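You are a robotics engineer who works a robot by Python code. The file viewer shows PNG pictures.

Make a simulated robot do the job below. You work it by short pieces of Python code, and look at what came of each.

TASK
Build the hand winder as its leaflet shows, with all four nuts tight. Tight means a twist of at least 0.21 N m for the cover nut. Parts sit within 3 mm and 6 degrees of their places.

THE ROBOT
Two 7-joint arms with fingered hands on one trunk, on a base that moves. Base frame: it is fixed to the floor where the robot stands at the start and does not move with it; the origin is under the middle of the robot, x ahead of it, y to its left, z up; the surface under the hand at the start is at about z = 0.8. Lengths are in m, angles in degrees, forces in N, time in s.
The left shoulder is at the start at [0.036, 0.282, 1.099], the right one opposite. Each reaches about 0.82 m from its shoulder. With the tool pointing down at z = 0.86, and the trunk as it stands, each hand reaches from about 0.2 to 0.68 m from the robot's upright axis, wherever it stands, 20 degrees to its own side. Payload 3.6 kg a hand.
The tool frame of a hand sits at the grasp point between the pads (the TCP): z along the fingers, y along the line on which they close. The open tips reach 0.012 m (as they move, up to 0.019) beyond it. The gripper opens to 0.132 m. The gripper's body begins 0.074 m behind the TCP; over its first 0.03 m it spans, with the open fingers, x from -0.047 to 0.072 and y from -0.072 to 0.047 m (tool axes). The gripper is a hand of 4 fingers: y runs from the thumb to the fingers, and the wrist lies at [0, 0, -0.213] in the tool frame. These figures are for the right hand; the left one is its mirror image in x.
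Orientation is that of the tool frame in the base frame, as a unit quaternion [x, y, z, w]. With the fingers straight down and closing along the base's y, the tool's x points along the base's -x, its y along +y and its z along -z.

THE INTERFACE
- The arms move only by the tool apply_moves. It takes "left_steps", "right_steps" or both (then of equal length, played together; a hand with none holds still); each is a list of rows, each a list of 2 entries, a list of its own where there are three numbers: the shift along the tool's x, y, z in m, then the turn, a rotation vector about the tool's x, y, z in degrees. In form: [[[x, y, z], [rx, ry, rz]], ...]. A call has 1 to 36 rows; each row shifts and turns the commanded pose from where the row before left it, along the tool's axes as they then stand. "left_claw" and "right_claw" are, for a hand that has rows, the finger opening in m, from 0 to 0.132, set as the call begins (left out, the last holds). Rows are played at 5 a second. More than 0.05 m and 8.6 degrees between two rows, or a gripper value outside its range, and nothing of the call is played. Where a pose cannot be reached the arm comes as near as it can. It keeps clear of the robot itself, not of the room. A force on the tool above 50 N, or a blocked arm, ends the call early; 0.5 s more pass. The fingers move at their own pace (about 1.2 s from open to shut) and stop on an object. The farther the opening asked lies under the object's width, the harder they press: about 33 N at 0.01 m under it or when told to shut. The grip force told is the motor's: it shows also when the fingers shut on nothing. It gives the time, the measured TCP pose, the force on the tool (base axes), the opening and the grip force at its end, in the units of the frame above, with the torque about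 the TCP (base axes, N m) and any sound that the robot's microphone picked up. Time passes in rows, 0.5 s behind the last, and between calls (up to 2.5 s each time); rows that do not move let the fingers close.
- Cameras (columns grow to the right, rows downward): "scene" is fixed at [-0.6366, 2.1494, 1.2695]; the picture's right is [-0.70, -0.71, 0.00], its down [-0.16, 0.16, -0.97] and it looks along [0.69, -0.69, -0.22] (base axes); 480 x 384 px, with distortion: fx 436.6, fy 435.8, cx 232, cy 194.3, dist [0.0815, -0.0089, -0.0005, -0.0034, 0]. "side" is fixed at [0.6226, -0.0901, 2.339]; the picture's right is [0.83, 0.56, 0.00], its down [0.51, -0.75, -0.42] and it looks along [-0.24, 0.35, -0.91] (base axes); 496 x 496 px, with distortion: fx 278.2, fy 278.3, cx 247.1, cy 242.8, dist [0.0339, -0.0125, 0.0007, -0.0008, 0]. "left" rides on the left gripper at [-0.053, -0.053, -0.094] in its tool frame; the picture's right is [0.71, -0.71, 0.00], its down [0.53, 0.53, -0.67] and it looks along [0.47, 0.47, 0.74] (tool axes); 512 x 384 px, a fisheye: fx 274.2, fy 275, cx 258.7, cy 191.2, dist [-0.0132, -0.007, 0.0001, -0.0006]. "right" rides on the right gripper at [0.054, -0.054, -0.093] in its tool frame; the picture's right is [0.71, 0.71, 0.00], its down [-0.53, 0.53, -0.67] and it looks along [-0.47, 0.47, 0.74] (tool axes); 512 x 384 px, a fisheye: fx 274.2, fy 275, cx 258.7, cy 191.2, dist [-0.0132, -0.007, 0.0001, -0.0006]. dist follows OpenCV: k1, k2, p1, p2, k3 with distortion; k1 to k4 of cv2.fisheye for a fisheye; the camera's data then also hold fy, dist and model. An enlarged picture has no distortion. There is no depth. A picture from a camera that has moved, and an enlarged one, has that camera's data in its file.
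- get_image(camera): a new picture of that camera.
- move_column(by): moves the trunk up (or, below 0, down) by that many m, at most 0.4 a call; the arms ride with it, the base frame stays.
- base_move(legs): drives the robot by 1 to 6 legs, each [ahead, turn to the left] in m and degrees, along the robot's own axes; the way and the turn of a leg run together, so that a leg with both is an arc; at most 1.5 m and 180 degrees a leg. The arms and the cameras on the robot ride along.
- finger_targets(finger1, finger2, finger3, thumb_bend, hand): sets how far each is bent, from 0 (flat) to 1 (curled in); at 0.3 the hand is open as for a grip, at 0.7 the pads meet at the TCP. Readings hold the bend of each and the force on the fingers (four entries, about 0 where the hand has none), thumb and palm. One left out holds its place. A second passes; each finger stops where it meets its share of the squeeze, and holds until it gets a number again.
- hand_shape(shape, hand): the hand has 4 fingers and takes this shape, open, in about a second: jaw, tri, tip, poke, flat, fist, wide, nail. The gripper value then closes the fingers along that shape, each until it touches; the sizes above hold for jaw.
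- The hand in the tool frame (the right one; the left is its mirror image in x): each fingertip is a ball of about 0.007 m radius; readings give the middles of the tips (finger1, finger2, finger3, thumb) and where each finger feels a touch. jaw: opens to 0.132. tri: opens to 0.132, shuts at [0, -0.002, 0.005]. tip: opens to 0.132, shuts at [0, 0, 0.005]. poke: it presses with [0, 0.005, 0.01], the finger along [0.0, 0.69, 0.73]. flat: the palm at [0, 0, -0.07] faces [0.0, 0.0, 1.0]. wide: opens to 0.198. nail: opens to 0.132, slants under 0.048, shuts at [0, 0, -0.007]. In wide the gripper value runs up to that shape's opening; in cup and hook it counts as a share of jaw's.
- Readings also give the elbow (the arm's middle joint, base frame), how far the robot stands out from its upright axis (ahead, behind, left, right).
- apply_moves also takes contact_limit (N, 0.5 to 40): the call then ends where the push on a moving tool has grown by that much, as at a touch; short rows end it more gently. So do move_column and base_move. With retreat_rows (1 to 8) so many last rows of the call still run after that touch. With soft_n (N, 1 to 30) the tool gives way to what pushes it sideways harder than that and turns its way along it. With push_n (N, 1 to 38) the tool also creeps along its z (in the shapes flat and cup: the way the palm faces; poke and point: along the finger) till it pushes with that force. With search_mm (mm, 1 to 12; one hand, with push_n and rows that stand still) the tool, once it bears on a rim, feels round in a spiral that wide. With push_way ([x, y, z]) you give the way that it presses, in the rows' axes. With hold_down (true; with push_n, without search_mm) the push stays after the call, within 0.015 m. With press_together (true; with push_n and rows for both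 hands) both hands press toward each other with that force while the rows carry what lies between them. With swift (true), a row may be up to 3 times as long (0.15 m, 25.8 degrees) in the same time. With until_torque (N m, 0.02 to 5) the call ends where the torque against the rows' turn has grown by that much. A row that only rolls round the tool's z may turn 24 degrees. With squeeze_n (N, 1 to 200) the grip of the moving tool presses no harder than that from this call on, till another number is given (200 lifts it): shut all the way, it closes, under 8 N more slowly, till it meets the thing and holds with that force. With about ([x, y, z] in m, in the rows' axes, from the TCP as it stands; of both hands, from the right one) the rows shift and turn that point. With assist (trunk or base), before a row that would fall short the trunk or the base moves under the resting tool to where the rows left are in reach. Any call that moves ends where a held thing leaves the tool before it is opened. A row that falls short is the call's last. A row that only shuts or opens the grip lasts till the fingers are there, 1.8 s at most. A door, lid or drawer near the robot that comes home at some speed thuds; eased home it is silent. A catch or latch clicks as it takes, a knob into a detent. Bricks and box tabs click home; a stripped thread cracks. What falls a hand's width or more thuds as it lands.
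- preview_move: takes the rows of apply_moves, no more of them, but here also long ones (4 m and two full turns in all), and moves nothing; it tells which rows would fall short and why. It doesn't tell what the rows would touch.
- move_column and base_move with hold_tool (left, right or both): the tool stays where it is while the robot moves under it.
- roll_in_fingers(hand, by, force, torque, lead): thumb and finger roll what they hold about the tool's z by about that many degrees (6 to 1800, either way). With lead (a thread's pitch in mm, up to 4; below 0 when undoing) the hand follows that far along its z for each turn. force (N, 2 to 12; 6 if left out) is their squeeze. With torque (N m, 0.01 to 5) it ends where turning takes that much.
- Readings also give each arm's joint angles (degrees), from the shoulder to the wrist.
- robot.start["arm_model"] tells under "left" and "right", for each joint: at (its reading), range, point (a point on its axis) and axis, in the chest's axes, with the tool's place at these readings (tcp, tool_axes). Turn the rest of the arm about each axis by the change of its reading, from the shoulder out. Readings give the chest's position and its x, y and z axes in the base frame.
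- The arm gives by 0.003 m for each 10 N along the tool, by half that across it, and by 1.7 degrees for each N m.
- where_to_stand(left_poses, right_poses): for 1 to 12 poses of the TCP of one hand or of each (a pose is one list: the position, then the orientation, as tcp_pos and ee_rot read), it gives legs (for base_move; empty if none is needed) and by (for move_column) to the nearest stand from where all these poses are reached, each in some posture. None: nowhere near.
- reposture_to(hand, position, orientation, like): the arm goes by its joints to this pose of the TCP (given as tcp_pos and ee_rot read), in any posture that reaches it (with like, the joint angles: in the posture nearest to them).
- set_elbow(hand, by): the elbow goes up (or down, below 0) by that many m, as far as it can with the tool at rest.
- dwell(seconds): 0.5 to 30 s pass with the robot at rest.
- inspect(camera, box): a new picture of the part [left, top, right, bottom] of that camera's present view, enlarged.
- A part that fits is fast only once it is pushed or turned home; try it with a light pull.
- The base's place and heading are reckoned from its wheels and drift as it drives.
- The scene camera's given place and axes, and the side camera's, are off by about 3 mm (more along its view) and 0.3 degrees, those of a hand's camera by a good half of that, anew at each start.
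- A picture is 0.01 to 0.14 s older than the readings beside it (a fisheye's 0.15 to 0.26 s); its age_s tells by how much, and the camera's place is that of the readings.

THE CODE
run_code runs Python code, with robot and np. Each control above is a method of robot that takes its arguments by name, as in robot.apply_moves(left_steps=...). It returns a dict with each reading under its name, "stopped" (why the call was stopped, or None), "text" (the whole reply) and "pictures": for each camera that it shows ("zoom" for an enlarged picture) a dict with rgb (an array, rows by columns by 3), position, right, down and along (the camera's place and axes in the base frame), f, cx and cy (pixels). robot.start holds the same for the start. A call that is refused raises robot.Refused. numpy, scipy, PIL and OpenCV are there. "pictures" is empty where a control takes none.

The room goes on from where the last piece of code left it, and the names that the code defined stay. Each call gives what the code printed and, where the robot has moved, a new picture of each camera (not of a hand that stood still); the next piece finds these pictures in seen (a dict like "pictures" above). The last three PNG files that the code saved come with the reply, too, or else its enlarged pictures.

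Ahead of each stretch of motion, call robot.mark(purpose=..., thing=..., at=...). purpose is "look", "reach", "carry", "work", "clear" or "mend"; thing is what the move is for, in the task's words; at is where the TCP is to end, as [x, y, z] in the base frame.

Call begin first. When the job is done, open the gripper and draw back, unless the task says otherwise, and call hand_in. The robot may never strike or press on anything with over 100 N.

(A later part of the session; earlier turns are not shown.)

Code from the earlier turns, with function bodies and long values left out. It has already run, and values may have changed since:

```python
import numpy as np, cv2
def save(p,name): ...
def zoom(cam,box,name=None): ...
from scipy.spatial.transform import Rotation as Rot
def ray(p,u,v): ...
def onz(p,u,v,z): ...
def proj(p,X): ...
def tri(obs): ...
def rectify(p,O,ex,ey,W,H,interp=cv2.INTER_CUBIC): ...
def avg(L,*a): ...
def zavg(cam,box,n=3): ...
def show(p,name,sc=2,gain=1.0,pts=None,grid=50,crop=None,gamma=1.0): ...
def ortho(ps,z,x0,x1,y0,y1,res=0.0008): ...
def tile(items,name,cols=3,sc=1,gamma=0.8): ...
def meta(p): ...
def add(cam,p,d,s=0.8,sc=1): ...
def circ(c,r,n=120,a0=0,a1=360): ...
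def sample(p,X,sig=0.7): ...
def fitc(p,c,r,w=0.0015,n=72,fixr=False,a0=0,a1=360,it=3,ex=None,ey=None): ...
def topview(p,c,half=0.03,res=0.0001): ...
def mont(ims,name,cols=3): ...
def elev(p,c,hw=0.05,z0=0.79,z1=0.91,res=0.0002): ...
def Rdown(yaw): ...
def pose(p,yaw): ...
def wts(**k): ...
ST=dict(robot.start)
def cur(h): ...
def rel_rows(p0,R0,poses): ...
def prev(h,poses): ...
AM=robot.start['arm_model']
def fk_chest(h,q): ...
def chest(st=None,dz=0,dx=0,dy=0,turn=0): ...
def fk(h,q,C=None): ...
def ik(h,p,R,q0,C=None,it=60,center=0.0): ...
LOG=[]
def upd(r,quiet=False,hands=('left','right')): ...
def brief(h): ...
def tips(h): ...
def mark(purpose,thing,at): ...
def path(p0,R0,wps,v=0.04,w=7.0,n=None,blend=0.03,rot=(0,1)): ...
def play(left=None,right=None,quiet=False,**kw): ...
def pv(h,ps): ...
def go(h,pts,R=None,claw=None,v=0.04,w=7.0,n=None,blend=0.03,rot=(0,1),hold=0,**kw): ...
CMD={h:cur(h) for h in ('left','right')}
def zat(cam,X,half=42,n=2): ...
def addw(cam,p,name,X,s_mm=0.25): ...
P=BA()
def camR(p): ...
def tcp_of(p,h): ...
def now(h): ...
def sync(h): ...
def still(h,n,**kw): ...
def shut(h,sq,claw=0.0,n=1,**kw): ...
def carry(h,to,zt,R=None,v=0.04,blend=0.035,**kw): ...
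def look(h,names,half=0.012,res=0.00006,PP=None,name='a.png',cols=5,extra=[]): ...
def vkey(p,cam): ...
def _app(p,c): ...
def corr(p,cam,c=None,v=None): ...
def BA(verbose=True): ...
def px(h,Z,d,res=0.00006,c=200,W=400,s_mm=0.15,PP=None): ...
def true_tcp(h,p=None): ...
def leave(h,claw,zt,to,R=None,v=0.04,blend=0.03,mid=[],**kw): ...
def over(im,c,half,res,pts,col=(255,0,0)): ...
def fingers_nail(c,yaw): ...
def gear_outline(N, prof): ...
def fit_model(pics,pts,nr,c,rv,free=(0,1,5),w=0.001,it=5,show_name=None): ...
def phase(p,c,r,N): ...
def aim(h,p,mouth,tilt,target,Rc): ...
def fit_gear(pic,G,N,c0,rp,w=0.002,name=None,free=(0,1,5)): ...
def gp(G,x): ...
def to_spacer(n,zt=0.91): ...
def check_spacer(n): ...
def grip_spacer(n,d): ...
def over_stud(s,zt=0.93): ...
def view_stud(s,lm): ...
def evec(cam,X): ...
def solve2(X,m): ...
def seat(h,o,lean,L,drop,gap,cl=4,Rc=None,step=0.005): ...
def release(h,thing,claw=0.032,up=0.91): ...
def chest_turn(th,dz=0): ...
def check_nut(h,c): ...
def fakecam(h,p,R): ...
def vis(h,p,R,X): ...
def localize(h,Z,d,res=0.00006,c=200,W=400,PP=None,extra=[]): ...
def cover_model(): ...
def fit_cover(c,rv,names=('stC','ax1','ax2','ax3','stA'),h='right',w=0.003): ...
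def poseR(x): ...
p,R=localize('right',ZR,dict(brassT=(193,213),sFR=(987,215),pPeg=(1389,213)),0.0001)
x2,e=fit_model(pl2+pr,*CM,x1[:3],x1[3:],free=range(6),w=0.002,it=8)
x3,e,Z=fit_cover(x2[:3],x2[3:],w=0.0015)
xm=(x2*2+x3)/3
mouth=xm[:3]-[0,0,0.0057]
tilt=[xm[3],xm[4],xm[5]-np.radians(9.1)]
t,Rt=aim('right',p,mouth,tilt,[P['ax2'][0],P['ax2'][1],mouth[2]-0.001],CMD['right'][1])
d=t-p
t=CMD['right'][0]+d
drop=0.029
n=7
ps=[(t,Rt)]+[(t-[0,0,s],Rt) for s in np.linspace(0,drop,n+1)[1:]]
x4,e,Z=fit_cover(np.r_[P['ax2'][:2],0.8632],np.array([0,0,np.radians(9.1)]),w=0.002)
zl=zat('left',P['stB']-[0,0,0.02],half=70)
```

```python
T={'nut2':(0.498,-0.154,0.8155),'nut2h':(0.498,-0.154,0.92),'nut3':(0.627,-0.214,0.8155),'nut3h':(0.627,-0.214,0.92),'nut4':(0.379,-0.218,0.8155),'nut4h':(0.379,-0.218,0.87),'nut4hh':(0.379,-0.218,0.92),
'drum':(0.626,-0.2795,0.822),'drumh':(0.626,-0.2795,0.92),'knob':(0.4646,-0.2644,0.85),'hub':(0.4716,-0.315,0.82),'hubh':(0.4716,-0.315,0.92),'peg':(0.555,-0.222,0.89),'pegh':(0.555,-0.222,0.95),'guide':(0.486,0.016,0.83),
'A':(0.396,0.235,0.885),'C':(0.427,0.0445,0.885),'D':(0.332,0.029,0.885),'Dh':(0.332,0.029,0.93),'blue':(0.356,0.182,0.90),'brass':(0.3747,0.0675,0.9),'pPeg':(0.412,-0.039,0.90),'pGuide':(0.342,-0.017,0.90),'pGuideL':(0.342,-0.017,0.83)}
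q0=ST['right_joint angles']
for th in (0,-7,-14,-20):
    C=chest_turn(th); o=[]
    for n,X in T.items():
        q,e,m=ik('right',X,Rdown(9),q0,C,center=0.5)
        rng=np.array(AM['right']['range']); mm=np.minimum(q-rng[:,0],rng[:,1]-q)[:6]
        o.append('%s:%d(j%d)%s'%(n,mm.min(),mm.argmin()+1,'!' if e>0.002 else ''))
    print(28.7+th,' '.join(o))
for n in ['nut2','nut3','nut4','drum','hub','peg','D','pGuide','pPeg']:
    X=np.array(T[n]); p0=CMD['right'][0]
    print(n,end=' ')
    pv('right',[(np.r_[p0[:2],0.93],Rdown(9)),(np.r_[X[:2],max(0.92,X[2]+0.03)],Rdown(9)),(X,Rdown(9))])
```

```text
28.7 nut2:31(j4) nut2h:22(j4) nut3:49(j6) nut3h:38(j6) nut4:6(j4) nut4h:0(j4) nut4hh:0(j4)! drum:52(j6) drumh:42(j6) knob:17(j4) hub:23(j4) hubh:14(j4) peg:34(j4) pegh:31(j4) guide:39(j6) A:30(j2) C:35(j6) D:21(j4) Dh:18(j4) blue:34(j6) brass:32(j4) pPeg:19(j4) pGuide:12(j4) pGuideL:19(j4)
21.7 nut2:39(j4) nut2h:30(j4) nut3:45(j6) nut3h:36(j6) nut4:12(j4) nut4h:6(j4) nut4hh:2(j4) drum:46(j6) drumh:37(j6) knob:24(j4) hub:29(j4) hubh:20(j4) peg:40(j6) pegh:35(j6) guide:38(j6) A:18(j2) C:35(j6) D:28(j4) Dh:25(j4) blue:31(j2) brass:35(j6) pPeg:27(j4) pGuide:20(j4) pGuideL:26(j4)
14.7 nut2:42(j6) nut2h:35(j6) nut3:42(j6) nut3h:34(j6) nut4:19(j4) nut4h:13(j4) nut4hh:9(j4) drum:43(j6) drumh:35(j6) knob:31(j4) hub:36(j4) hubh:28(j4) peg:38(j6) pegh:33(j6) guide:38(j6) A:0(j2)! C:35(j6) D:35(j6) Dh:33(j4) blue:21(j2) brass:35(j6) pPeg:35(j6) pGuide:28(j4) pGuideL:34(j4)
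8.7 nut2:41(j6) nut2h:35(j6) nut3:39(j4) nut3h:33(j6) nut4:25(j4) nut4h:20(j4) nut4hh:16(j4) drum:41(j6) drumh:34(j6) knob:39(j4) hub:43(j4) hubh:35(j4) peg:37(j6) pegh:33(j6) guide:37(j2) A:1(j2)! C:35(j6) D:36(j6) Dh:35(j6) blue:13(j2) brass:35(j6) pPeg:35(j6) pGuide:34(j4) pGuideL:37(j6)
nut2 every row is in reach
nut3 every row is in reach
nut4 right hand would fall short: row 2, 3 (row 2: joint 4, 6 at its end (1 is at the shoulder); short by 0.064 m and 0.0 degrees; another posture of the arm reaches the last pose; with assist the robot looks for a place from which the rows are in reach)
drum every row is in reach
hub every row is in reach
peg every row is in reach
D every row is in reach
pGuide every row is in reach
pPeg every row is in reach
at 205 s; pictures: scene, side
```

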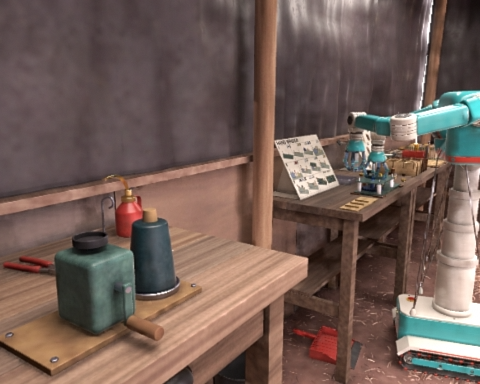

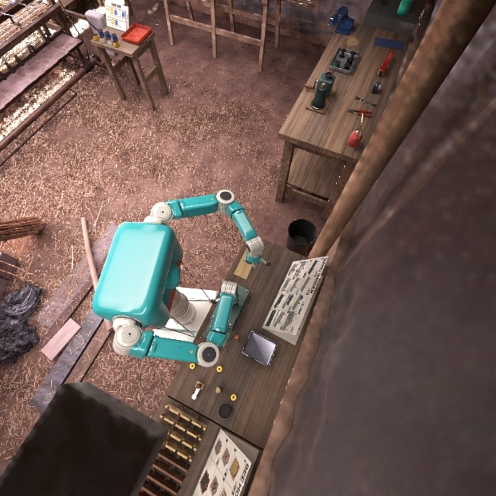

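```python
mark('clear','cover',[0.363,0.144,0.93])
r=robot.finger_targets(finger1=0.465,finger2=0.635,finger3=0.465,thumb_bend=0.615,hand='right'); upd(r); tips('right')
q,e,m=ik('left',[0.3017,0.2194,0.906],Rdown(40.5),ST['left_joint angles']); print(q.round(),e,m)
for n in ['nut2','stC','stA','stD']:
    q,e,m=ik('right',P[n]+[0,0,0.01],Rdown(9),ST['right_joint angles']); print(n,q.round(),e,m)
```

```text
t 206.0 stopped None ['left_mean force: [0.33, -0.03, -0.6]', 'left_touch: [[-0.0133, 0.0009, 0.0053], [0.0007, 0.013, 0.0044], [0.014, -0.0007, 0.0051], [-0.0009, -0.0126, 0.0043]]', 'right_mean force: [0.19, -3.01, 1.05]', 'right_touch: [-, [0.0002, 0.0367, -0.0026], -, -]']
  left [0.3532 0.3696 0.9497] err [-1.1 -1.8  0.7] [ 0.2  -0.07  0.02] F [0.6, -0.7, -0.9] M [0.02, -0.01, 0.01] w 0.0226 grip 6.5 [6.9, 6.9, 5.3, 0.0, 6.0, 0.0] q [  68   43  -60   92 -102   94  -19]
  right [0.365  0.1416 0.8791] err [ 1.7 -2.   0.2] [0.39 0.09 0.16] F [0.4, -5.2, 6.1] M [0.21, 0.03, 0.05] w 0.0346 grip 3.9 [0.0, 7.4, 0.0, 0.0, 0.0, 0.0] q [ 68  20 -71  94  69 -92  13]
  tips [[45.9, 0.2, 4.8], [-0.4, 17.9, 3.9], [-45.8, 0.5, 5.4], [-0.4, -19.4, 4.4]]
[  64.   31.  -67.  108. -110.   95.    7.] 2.136114059465812e-16 20.332202104840874
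nut2 [ 46.  71. -70. 113.  70. -70. -16.] 2.407221092921641e-16 30.671196061828724
stC [ 62.  40. -68. 107.  71. -90.   6.] 2.7274746497065724e-16 25.479040827772337
stA [ 76.   5. -69.  62.  71. -87.  -2.] 1.5045413924549246e-16 27.62534657393556
stD [ 60.  36. -71. 123.  67. -94.  24.] 2.687672401365848e-16 21.041447075914263
at 206 s; pictures: scene, right, side
```

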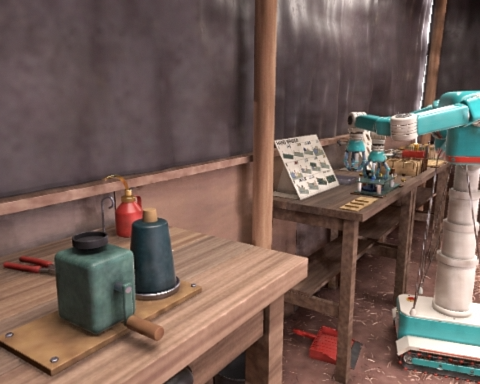

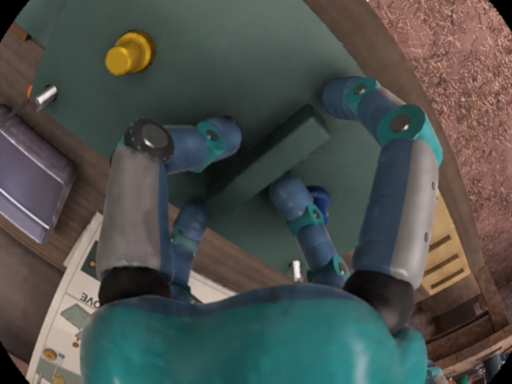

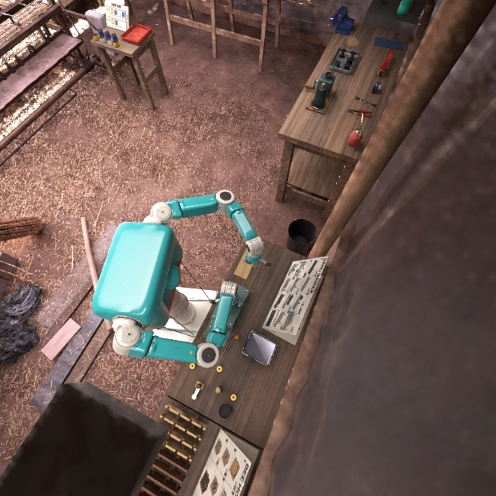

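```python
def yaw_of(R):
    v=R.apply([0,1,0]); return np.degrees(np.arctan2(-v[0],v[1]))
def turn_to(h,yaw,dyaw=None):
    """rotvec (tool frame, deg) that takes the commanded pose to Rdown(yaw) the short way (<180)"""
    return (np.degrees((CMD[h][1].inv()*Rdown(yaw)).as_rotvec()),)
pr=CMD['right'][0]; pl=CMD['left'][0]
N=30
psR=path(*CMD['right'],([[pr[0],pr[1]-0.002,0.935],[0.4983,-0.154,0.935],[0.4983,-0.154,0.875]],Rdown(150)),n=N,blend=0.03,rot=(0.09,0.97))
psL=[CMD['left']]*4+path(*CMD['left'],([[0.3017,0.2194,0.935],[0.3017,0.2194,0.906]],Rdown(193)),n=N-4,blend=0.03)
for h,ps in (('left',psL),('right',psR)):
    rows=rel_rows(*CMD[h],ps); print(h,max(np.linalg.norm(r[0]) for r in rows),max(np.linalg.norm(r[1]) for r in rows))
print(min(np.linalg.norm((a[0]-b[0])[:2]) for a,b in zip(psL,psR)))
print(robot.preview_move(left_steps=rel_rows(*CMD['left'],psL),right_steps=rel_rows(*CMD['right'],psR))['text'].split('\n')[0])
```

```text
left 0.009375737045572442 7.8216170911782354
right 0.018614947806781544 7.115040198006681
0.2280060015656437
every row is in reach
at 206 s; pictures: scene, side
```

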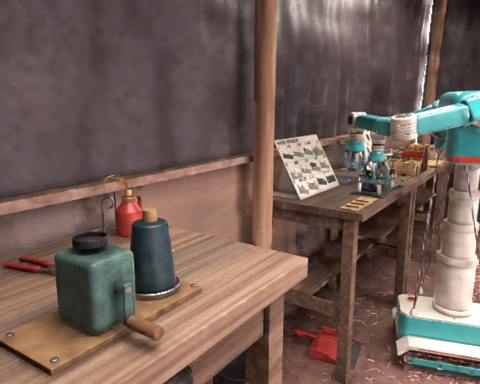

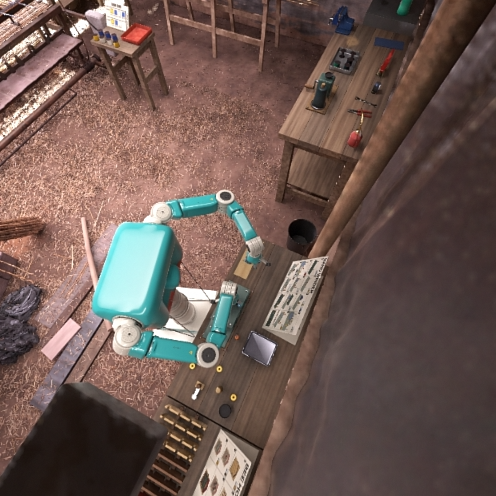

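```python
mark('carry','cover nut',[0.3017,0.2194,0.906])
r=play(left=psL,right=psR)
d1,e,zc,cc=check_nut('left',now('left')[0]+[0,0,0.0])
```

```text
t 212.5 stopped None ['left_touch: [[-0.0132, 0.001, 0.0041], [0.0008, 0.0127, 0.0051], [0.0139, -0.0012, 0.0051], [-0.0013, -0.0133, 0.0049]]', "left joints allow a turn about the tool's z of: [330.0, -20.0]", "right joints allow a turn about the tool's z of: [330.0, -10.0]"]
  left [0.3003 0.2184 0.9075] err [-1.4 -1.   1.5] [ 0.14 -0.21 -0.14] F [0.1, 0.3, -1.2] M [0.0, 0.01, -0.01] w 0.0226 grip 7.1 [7.1, 6.6, 5.8, 0.0, 6.0, 0.0] q [  62   30  -64  109 -112   98  159]
  right [ 0.4977 -0.1542  0.8735] err [-0.6 -0.2 -1.5] [ 0.14  0.08 -0.38] F [0.4, 0.7, -0.6] M [-0.01, -0.02, -0.01] w 0.0361 grip 0.0 [0.0, 0.0, 0.1, 0.0, 0.0, 0.0] q [  53   76  -71  119   76  -72 -156]
tcp err [-1.4  0.  -0.1] [ 0.21 -0.14 -0.09] nut-tcp [ 0.42 -0.25  0.  ] [ 0.47 -0.23  0.  ] 0.00433295001525537 0.013388181088640086 3.5055085826642155e-05 0.00011466385852621461
at 212 s; pictures: scene, right, left, side, a.png
```

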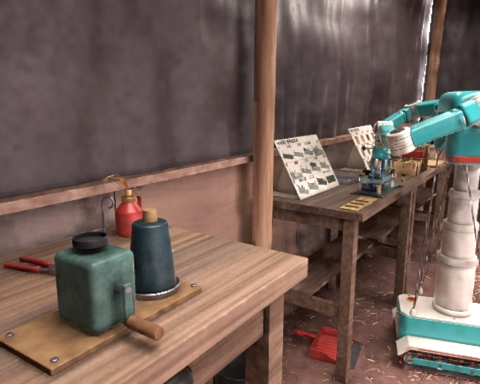

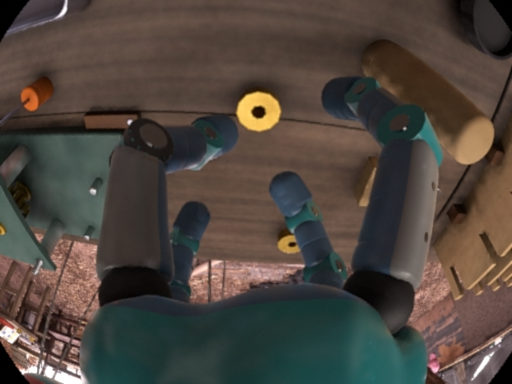

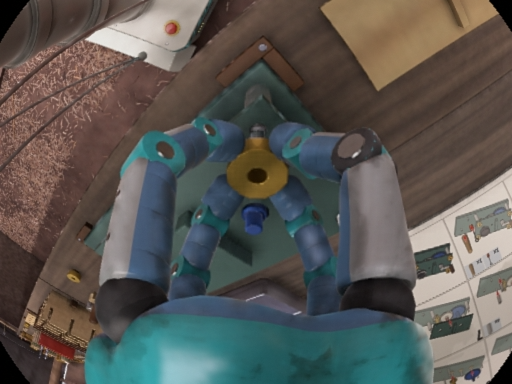

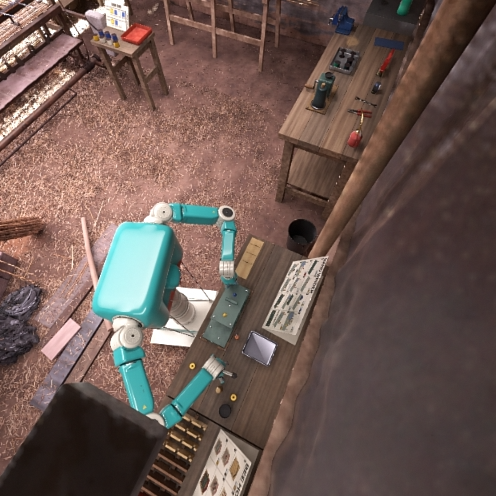

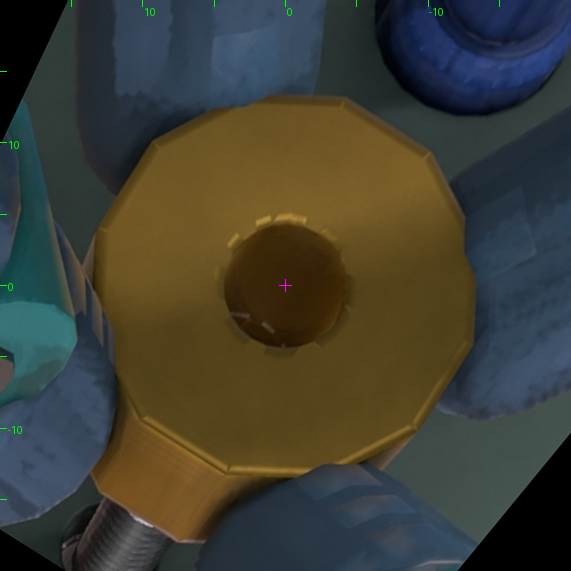

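```python
P['hB']=np.r_[P['stB'][:2],0.8635]
Z=look('left',['blueT','sNL','hB','stC','stA','stD','brassT','ax2'],cols=4)
zz=zat('left',P['stB'],half=50); show(zz,'b.png',1.6,gamma=0.6,grid=0,pts=[circ(P['stB']-[0,0,0.0153],0.005),circ(P['stB'],0.004)])
```

```text
at 212 s; pictures: a.png, b.png
```

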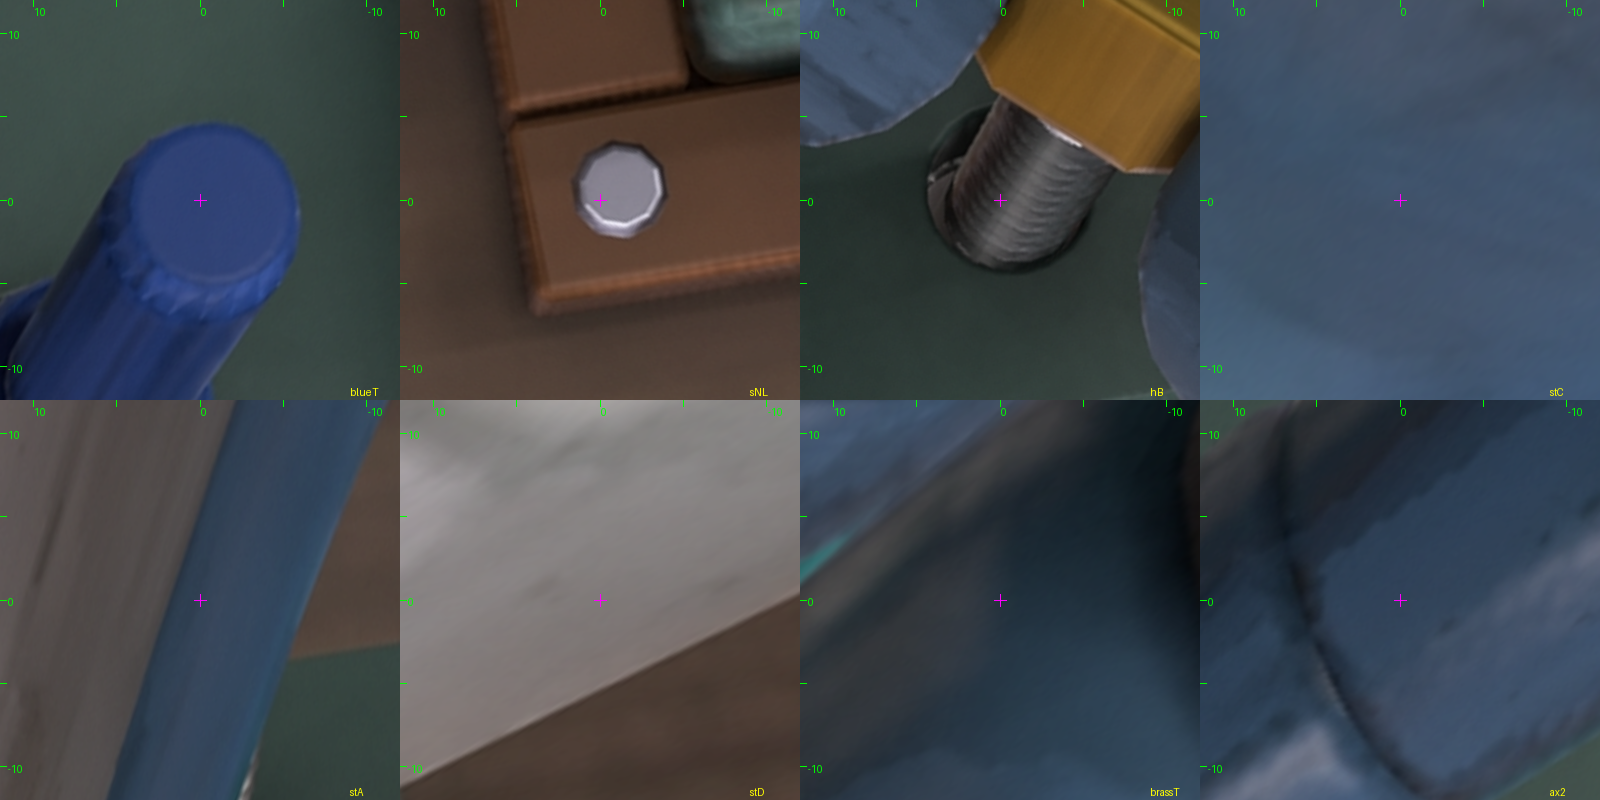

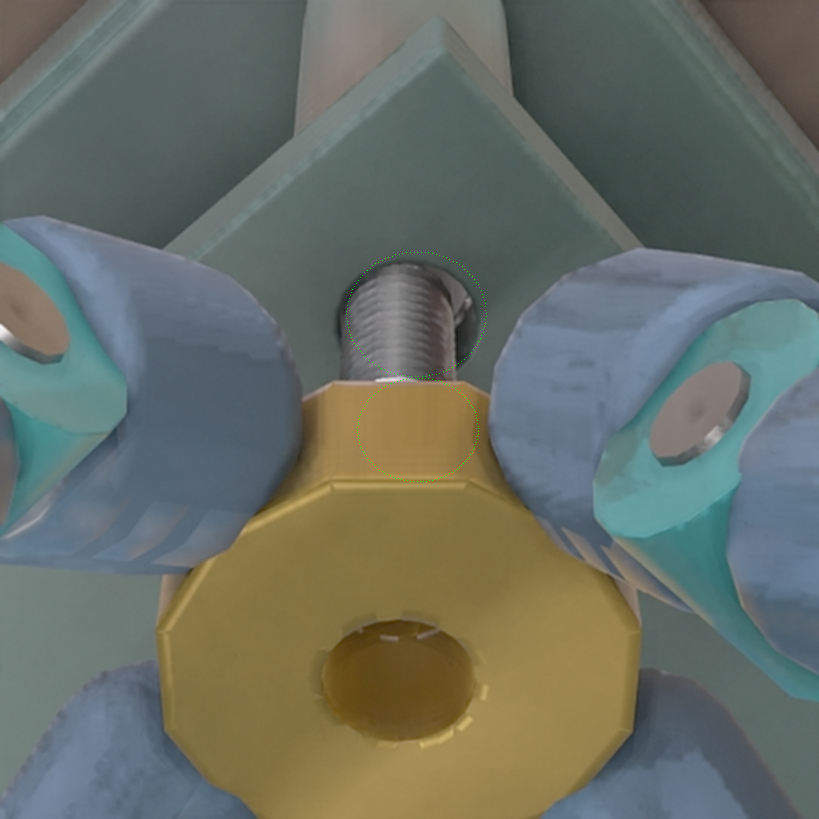

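```python
p,R=localize('left',Z,{'blueT':(213,203),'sNL':(620,189),'hB':(1016,195)})
z=zat('left',p,half=50); zc=corr(z,'left')
for dz in (-0.001,0,0.001):
    c2,r2,e2=fitc(zc,p+[0,0,dz],0.0135,w=0.001); cc,rr,e=fitc(zc,p+[0,0,dz],0.0043,w=0.001)
    print(dz,((c2-p)*1000).round(2),r2,e2,((cc-p)*1000).round(2),rr,'nut-stud',((c2-P['stB'])*1000).round(2))
zz=zat('left',P['stB'],half=50); show(corr(zz,'left'),'b.png',1.6,gamma=0.6,grid=0,pts=[circ(P['stB']-[0,0,0.0153],0.005),circ(P['stB']-[0,0,0.001],0.004),circ(p-[0,0,0.009],0.0135),circ(p,0.0135)])
```

```text
res mm [ 0.04  0.03 -0.   -0.06 -0.02  0.03] tcp [0.2997 0.2207 0.9068] err [-2.   1.3  0.8] [ 0.25 -0.1  -0.04]
-0.001 [ 1.08 -0.57 -1.  ] 0.013534698209913423 0.00012218120025512787 [ 1.09 -0.68 -1.  ] 0.004375867525434632 nut-stud [-0.98  0.67 27.01]
0 [ 0.42 -0.19  0.  ] 0.01341976933908595 9.782180469423865e-05 [ 0.42 -0.25  0.  ] 0.004329684287816436 nut-stud [-1.64  1.05 28.01]
0.001 [-0.24  0.23  1.  ] 0.013278652905038902 9.828131908001515e-05 [-0.26  0.18  1.  ] 0.004283794387155798 nut-stud [-2.3   1.47 29.01]
at 212 s; pictures: b.png
```

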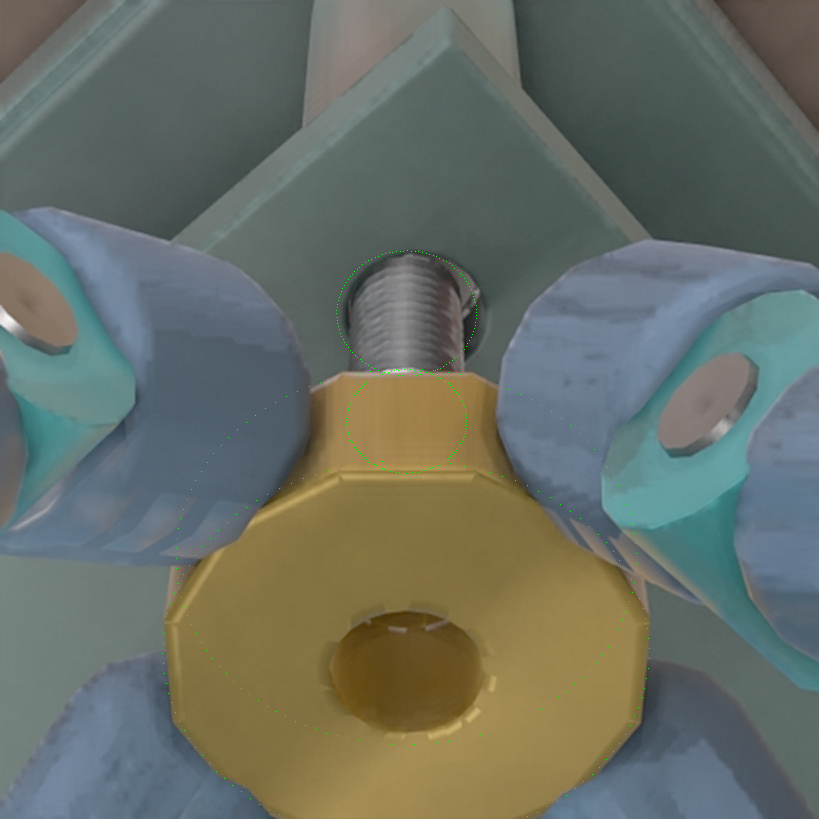

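```python
o=np.array([-0.0017,0.0011,0])
pc,Rc=CMD['left']
Rt=Rot.from_rotvec(np.radians([-0.2,0.12,0]))*Rc
t=pc-o-[0,0,0.005]
ps=[(t,Rt)]+[(t-[0,0,s],Rt) for s in (0.004,0.007,0.009,0.011,0.013,0.015,0.017,0.019,0.021,0.023,0.025)]
mark('carry','cover nut',[0.3017,0.2194,0.888])
r=play(left=ps,contact_limit=3)
print(now('left')[0])
zz=zat('left',P['stB'],half=50); show(corr(zz,'left'),'b.png',1.6,gamma=0.6,grid=0)
```

```text
t 214.0 stopped stopped in row 5 (left hand): the force on the tool changed by as much as was asked; the commanded pose now lies on the row's line, as far along as the tool got ['left_touch: [[-0.0123, 0.0011, 0.0044], [0.0011, 0.0135, 0.0047], [0.0137, -0.001, 0.0053], [-0.0014, -0.0132, 0.0052]]', "left joints allow a turn about the tool's z of: [330.0, -20.0]", "stopped in row 5 (left hand): the force on the tool changed by as much as was asked; the commanded pose now lies on the row's line, as far along as the tool got"]
  left [0.304  0.2173 0.8962] err [0. 0. 0.] [ 0.34 -0.34 -0.26] F [0.5, 0.1, 0.0] M [-0.01, 0.0, 0.02] w 0.0226 grip 8.9 [7.9, 8.2, 6.6, 0.0, 7.3, 0.1] q [  61   29  -65  107 -113   97  159]
[0.3038 0.2193 0.8963]
at 214 s; pictures: scene, left, side, b.png
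```

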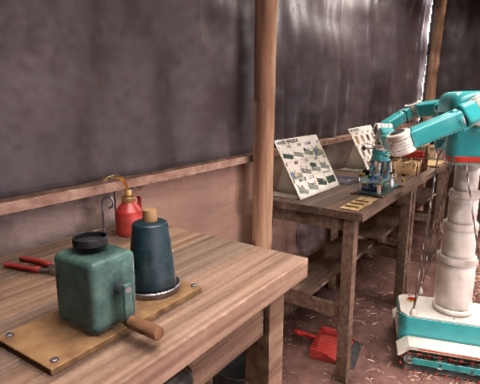

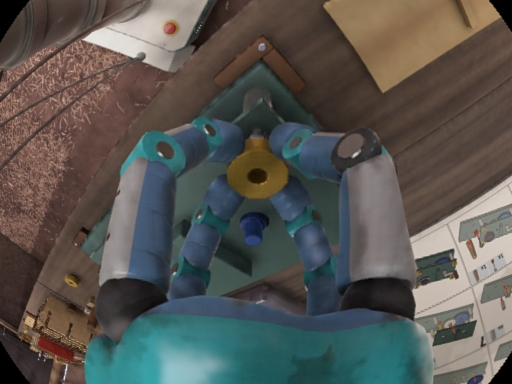

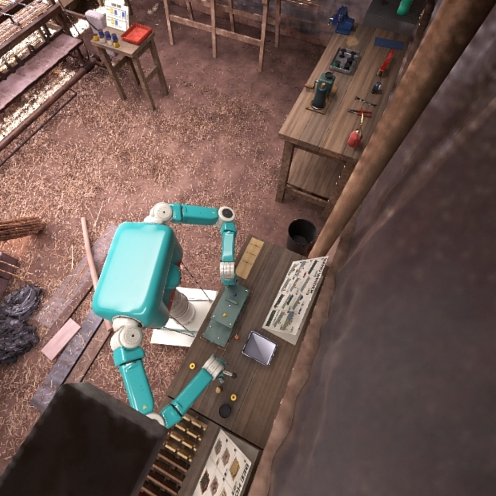

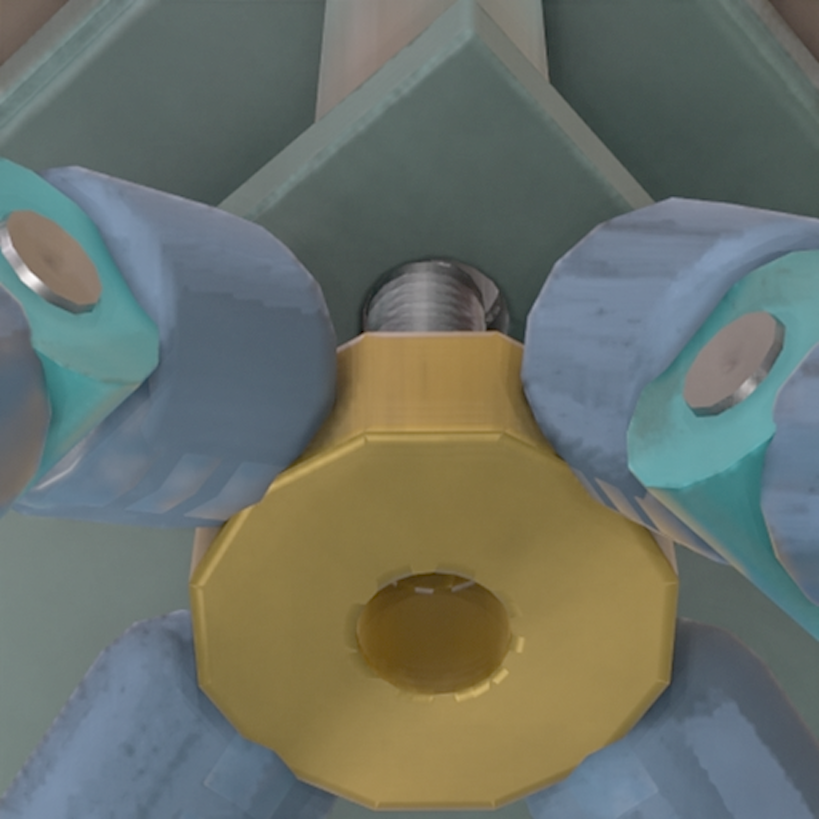

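```python
Z=look('left',['blueT','sNL','hB'],cols=4)
```

```text
at 214 s; pictures: a.png
```

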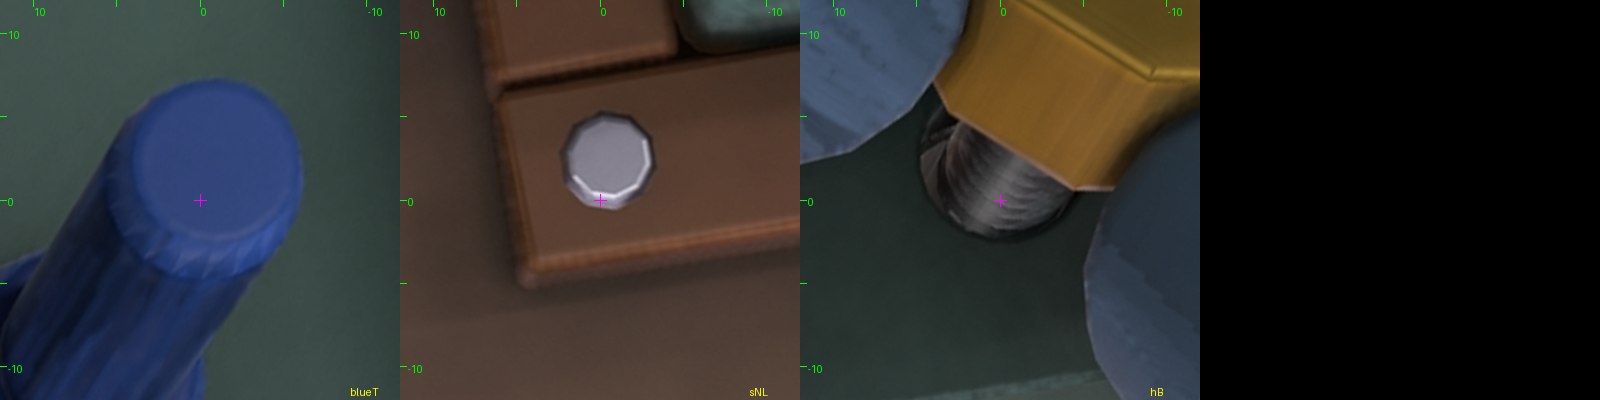

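```python
p,R=localize('left',Z,{'blueT':(216,159),'sNL':(608,161),'hB':(1008,162)})
z=zat('left',p,half=50); zc=corr(z,'left')
c2,r2,e2=fitc(zc,p,0.0135,w=0.001); print('nut-tcp',((c2-p)*1000).round(2),'nut-stud',((c2-P['stB'])*1000).round(2))
print(LOG[-1]['clock'], ST['left_ft_force'], [k for k in ST if 'sound' in k])
```

```text
res mm [ 0.1  -0.01 -0.01 -0.05 -0.1   0.03] tcp [0.3018 0.2198 0.896 ] err [-2.2  2.5 -0.2] [ 0.43 -0.22 -0.12]
nut-tcp [ 0.62 -0.21  0.  ] nut-stud [ 0.7   0.16 17.2 ]
214.0 [0.5, 0.1, 0.0] []
at 214 s; pictures: 1199_zoom.png, 1200_zoom.png
```

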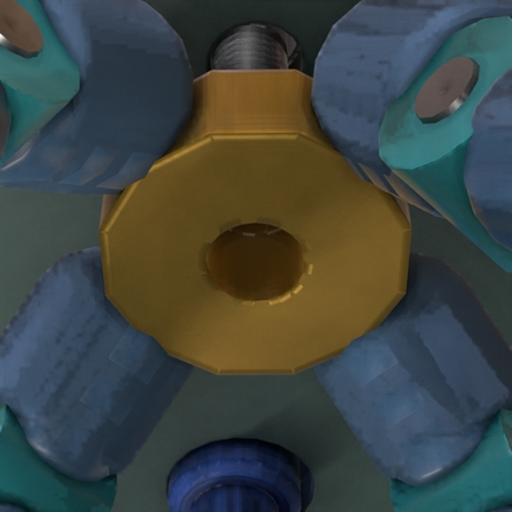

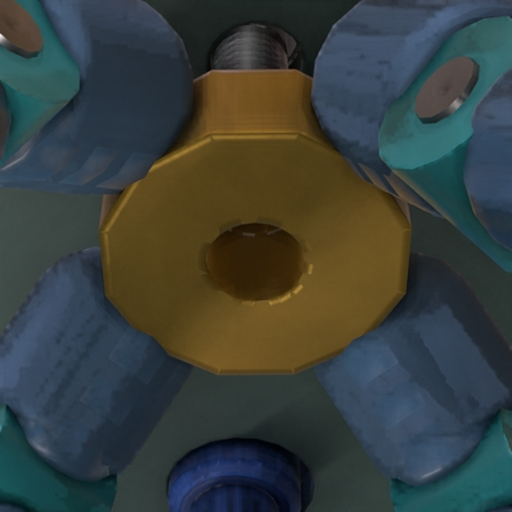

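```python
pc,Rc=CMD['left']
Rt=Rot.from_rotvec(np.radians([-0.3,0.2,0]))*Rc
t=pc-[0.0006,0.0001,0]
mark('work','cover nut',[0.3017,0.2194,0.88])
r=play(left=[(t,Rt)]*5,push_n=3)
print(r['text'].split('\n')[0]); print(now('left')[0])
Z=look('left',['blueT','sNL','hB'],cols=4)
```

```text
t 215.5 stopped None ['left_mean force: [-0.44, 0.61, -0.09]', 'left_touch: [[-0.0132, 0.0009, 0.0051], [0.0016, 0.0129, 0.0051], [0.0142, -0.0006, 0.0049], [-0.0004, -0.0125, 0.0053]]', 'right_mean force: [0.28, 0.15, 0.12]', "left joints allow a turn about the tool's z of: [330.0, -20.0]"]
  left [0.3019 0.2179 0.8908] err [0. 0. 0.] [ 0.46  0.02 -0.14] F [-0.9, 0.1, -0.3] M [0.0, -0.02, -0.03] w 0.0228 grip 7.1 [6.4, 7.0, 5.3, 0.0, 6.9, 0.1] q [  61   29  -65  107 -113   96  158]
clock: 215.5
[0.3019 0.218  0.8917]
at 215 s; pictures: scene, left, side, a.png
```

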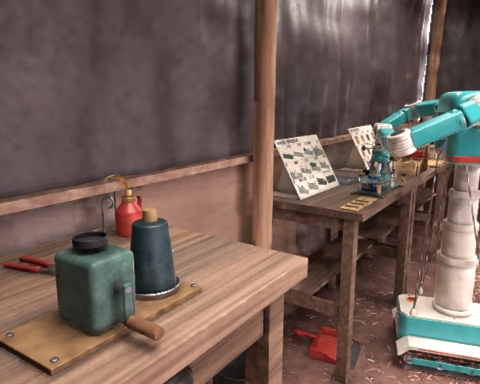

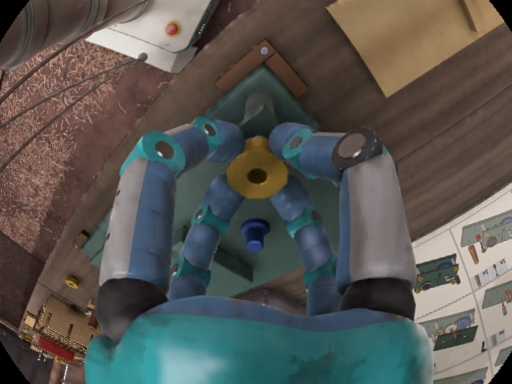

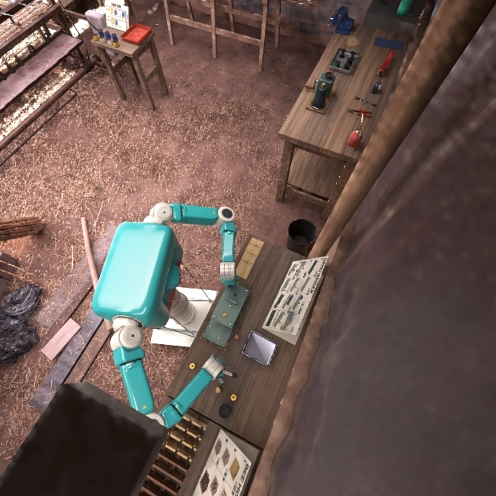

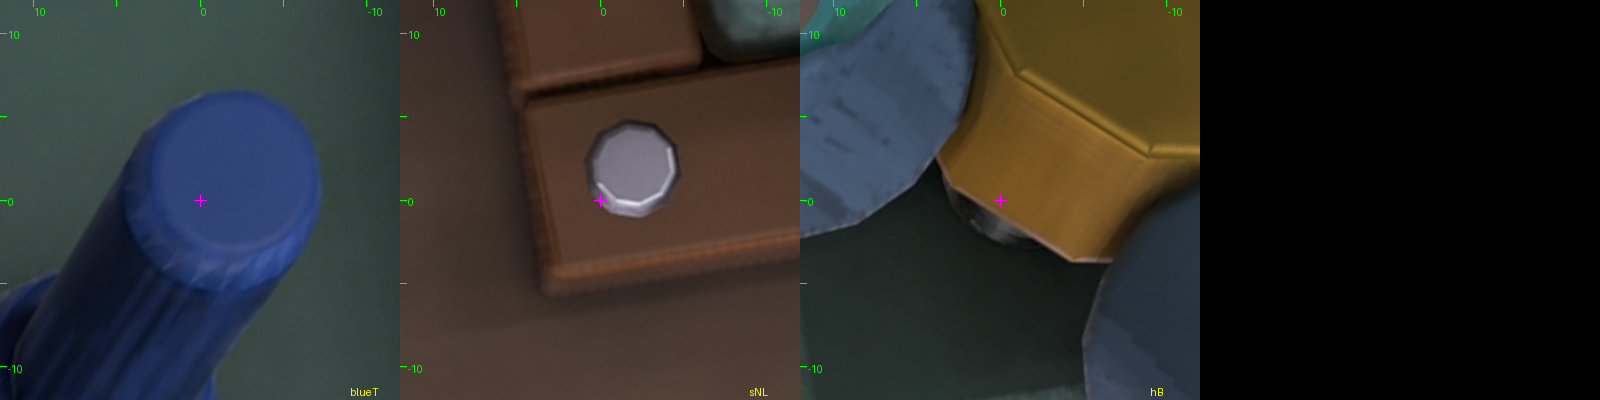

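```python
p,R=localize('left',Z,{'blueT':(234,169),'sNL':(633,169)})
z=zat('left',p,half=50); zc=corr(z,'left')
c2,r2,e2=fitc(zc,p,0.0135,w=0.001); print('nut-tcp',((c2-p)*1000).round(2),'nut-stud',((c2-P['stB'])*1000).round(2))
show(zc,'a.png',1.5,gamma=0.6,grid=0)
```

```text
res mm [ 0.02  0.02 -0.   -0.05] tcp [0.3002 0.2199 0.8916] err [-1.7  2.   0.8] [ 0.38 -0.08 -0.11]
nut-tcp [ 0.65 -0.36  0.  ] nut-stud [-0.82  0.11 12.84]
at 215 s; pictures: a.png
```

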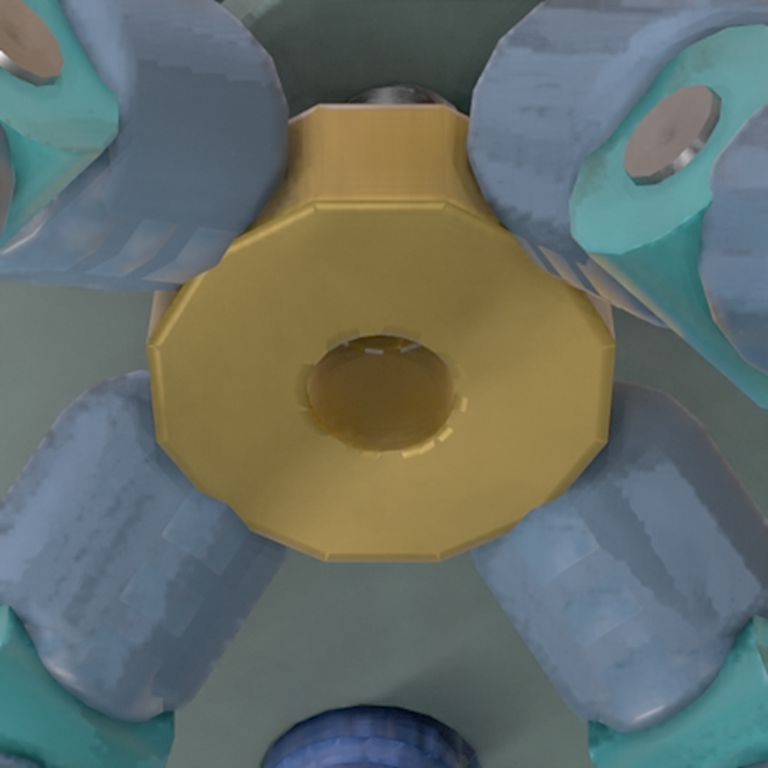

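```python
def raw(h,rows,quiet=False,**kw):
    r=robot.apply_moves(**{h+'_steps':[[[float(v) for v in a],[float(v) for v in b]] for a,b in rows]},**kw); upd(r,True); LOG.pop()
    pc,Rc=CMD[h]
    for a,b in rows: pc=pc+Rc.apply(a); Rc=Rc*Rot.from_rotvec(b,degrees=True)
    if r['stopped']:
        dy=(yaw_of(cur(h)[1])-yaw_of(Rc)+180)%360-180; Rc=Rot.from_euler('z',dy,degrees=True)*Rc
    if r['stopped'] or 'push_n' in kw or 'soft_n' in kw: pc=cur(h)[0]
    CMD[h]=(pc,Rc); upd(r,quiet,[h]); return r
def rolls(total,mx=24.0):
    s=np.sign(total); T=abs(total); n=int(np.ceil(T/mx+0.9)); w=np.ones(n); 
    if n>2: w[0]=w[-1]=0.55
    a=w/w.sum()*T; assert a.max()<=24.001
    return [([0,0,0],[0,0,s*x]) for x in a]
sh=CMD['left'][1].inv().apply([0.0004,0,0])
rows=[(sh,[0,0,0])]+[([0,0,0],[0,0,0])]*3+rolls(320)
r=raw('left',rows,push_n=3,until_torque=0.2)
print(now('left')[0])
Z=look('left',['blueT','sNL','stA','ax2'],cols=4)
```

```text
t 220.2 stopped None ['left_touch: [[-0.0131, 0.0004, 0.0044], [0.0002, 0.0135, 0.0049], [0.013, -0.0004, 0.0042], [-0.0006, -0.0135, 0.0041]]', "left joints allow a turn about the tool's z of: [10.0, -340.0]"]
  left [0.3011 0.2185 0.8832] err [0. 0. 0.] [ 0.09  0.24 -0.28] F [-2.9, 0.4, 3.5] M [0.0, 0.05, 0.04] w 0.0232 grip 10.6 [10.0, 9.7, 8.5, 0.1, 9.4, 0.0] q [  82   34  -91  106  -98   72 -156]
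[0.3023 0.2186 0.8818]
at 220 s; pictures: scene, left, side, a.png
```

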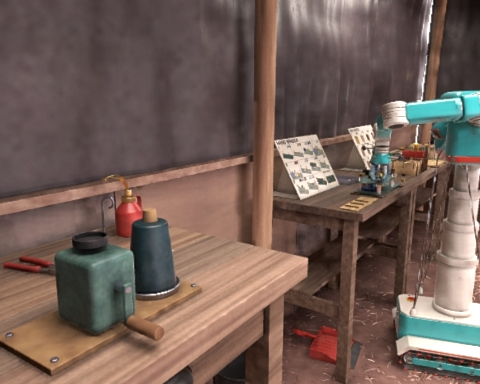

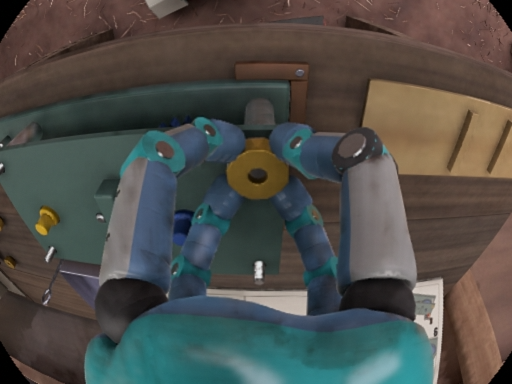

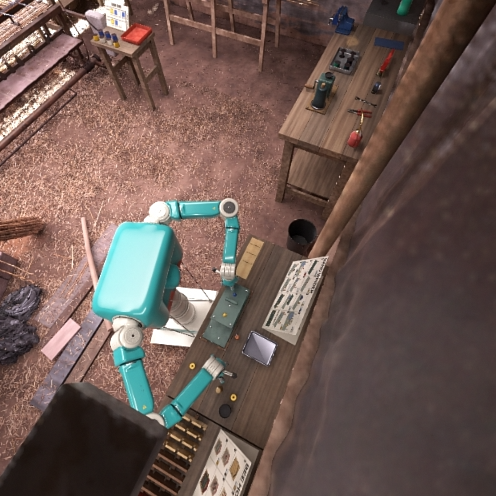

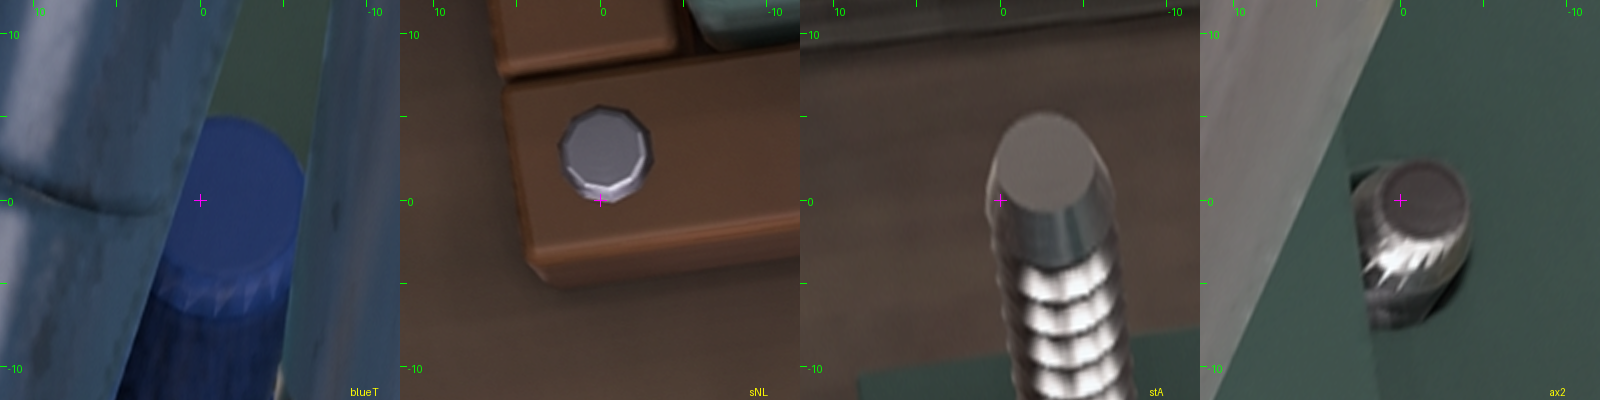

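```python
p,R=localize('left',Z,{'blueT':(219,199),'sNL':(606,154),'stA':(1044,162),'ax2':(1423,199)})
z=zat('left',p,half=50); zc=corr(z,'left')
c2,r2,e2=fitc(zc,p,0.0135,w=0.001); print('nut-tcp',((c2-p)*1000).round(2),'nut-stud',((c2-P['stB'])*1000).round(2),r2)
show(zc,'a.png',1.5,gamma=0.6,grid=0)
mont([elev(corr(zat('left',P['stA']-[0,0,0.008],half=25),'left'),P['stA'],0.012,0.858,0.884,0.00005), elev(zat('right',P['stB']-[0,0,0.008],half=25),P['stB'],0.03,0.85,0.9,0.0001)],'b.png',2)
```

```text
res mm [-0.41  0.49 -0.18 -0.23  0.35 -0.19  0.24 -0.06] tcp [0.3001 0.2197 0.8825] err [-1.   1.2 -0.7] [-0.08  0.35  0.38]
nut-tcp [0.67 0.28 0.  ] nut-stud [-0.91  0.56  3.71] 0.013417420965256764
at 220 s; pictures: a.png, b.png
```

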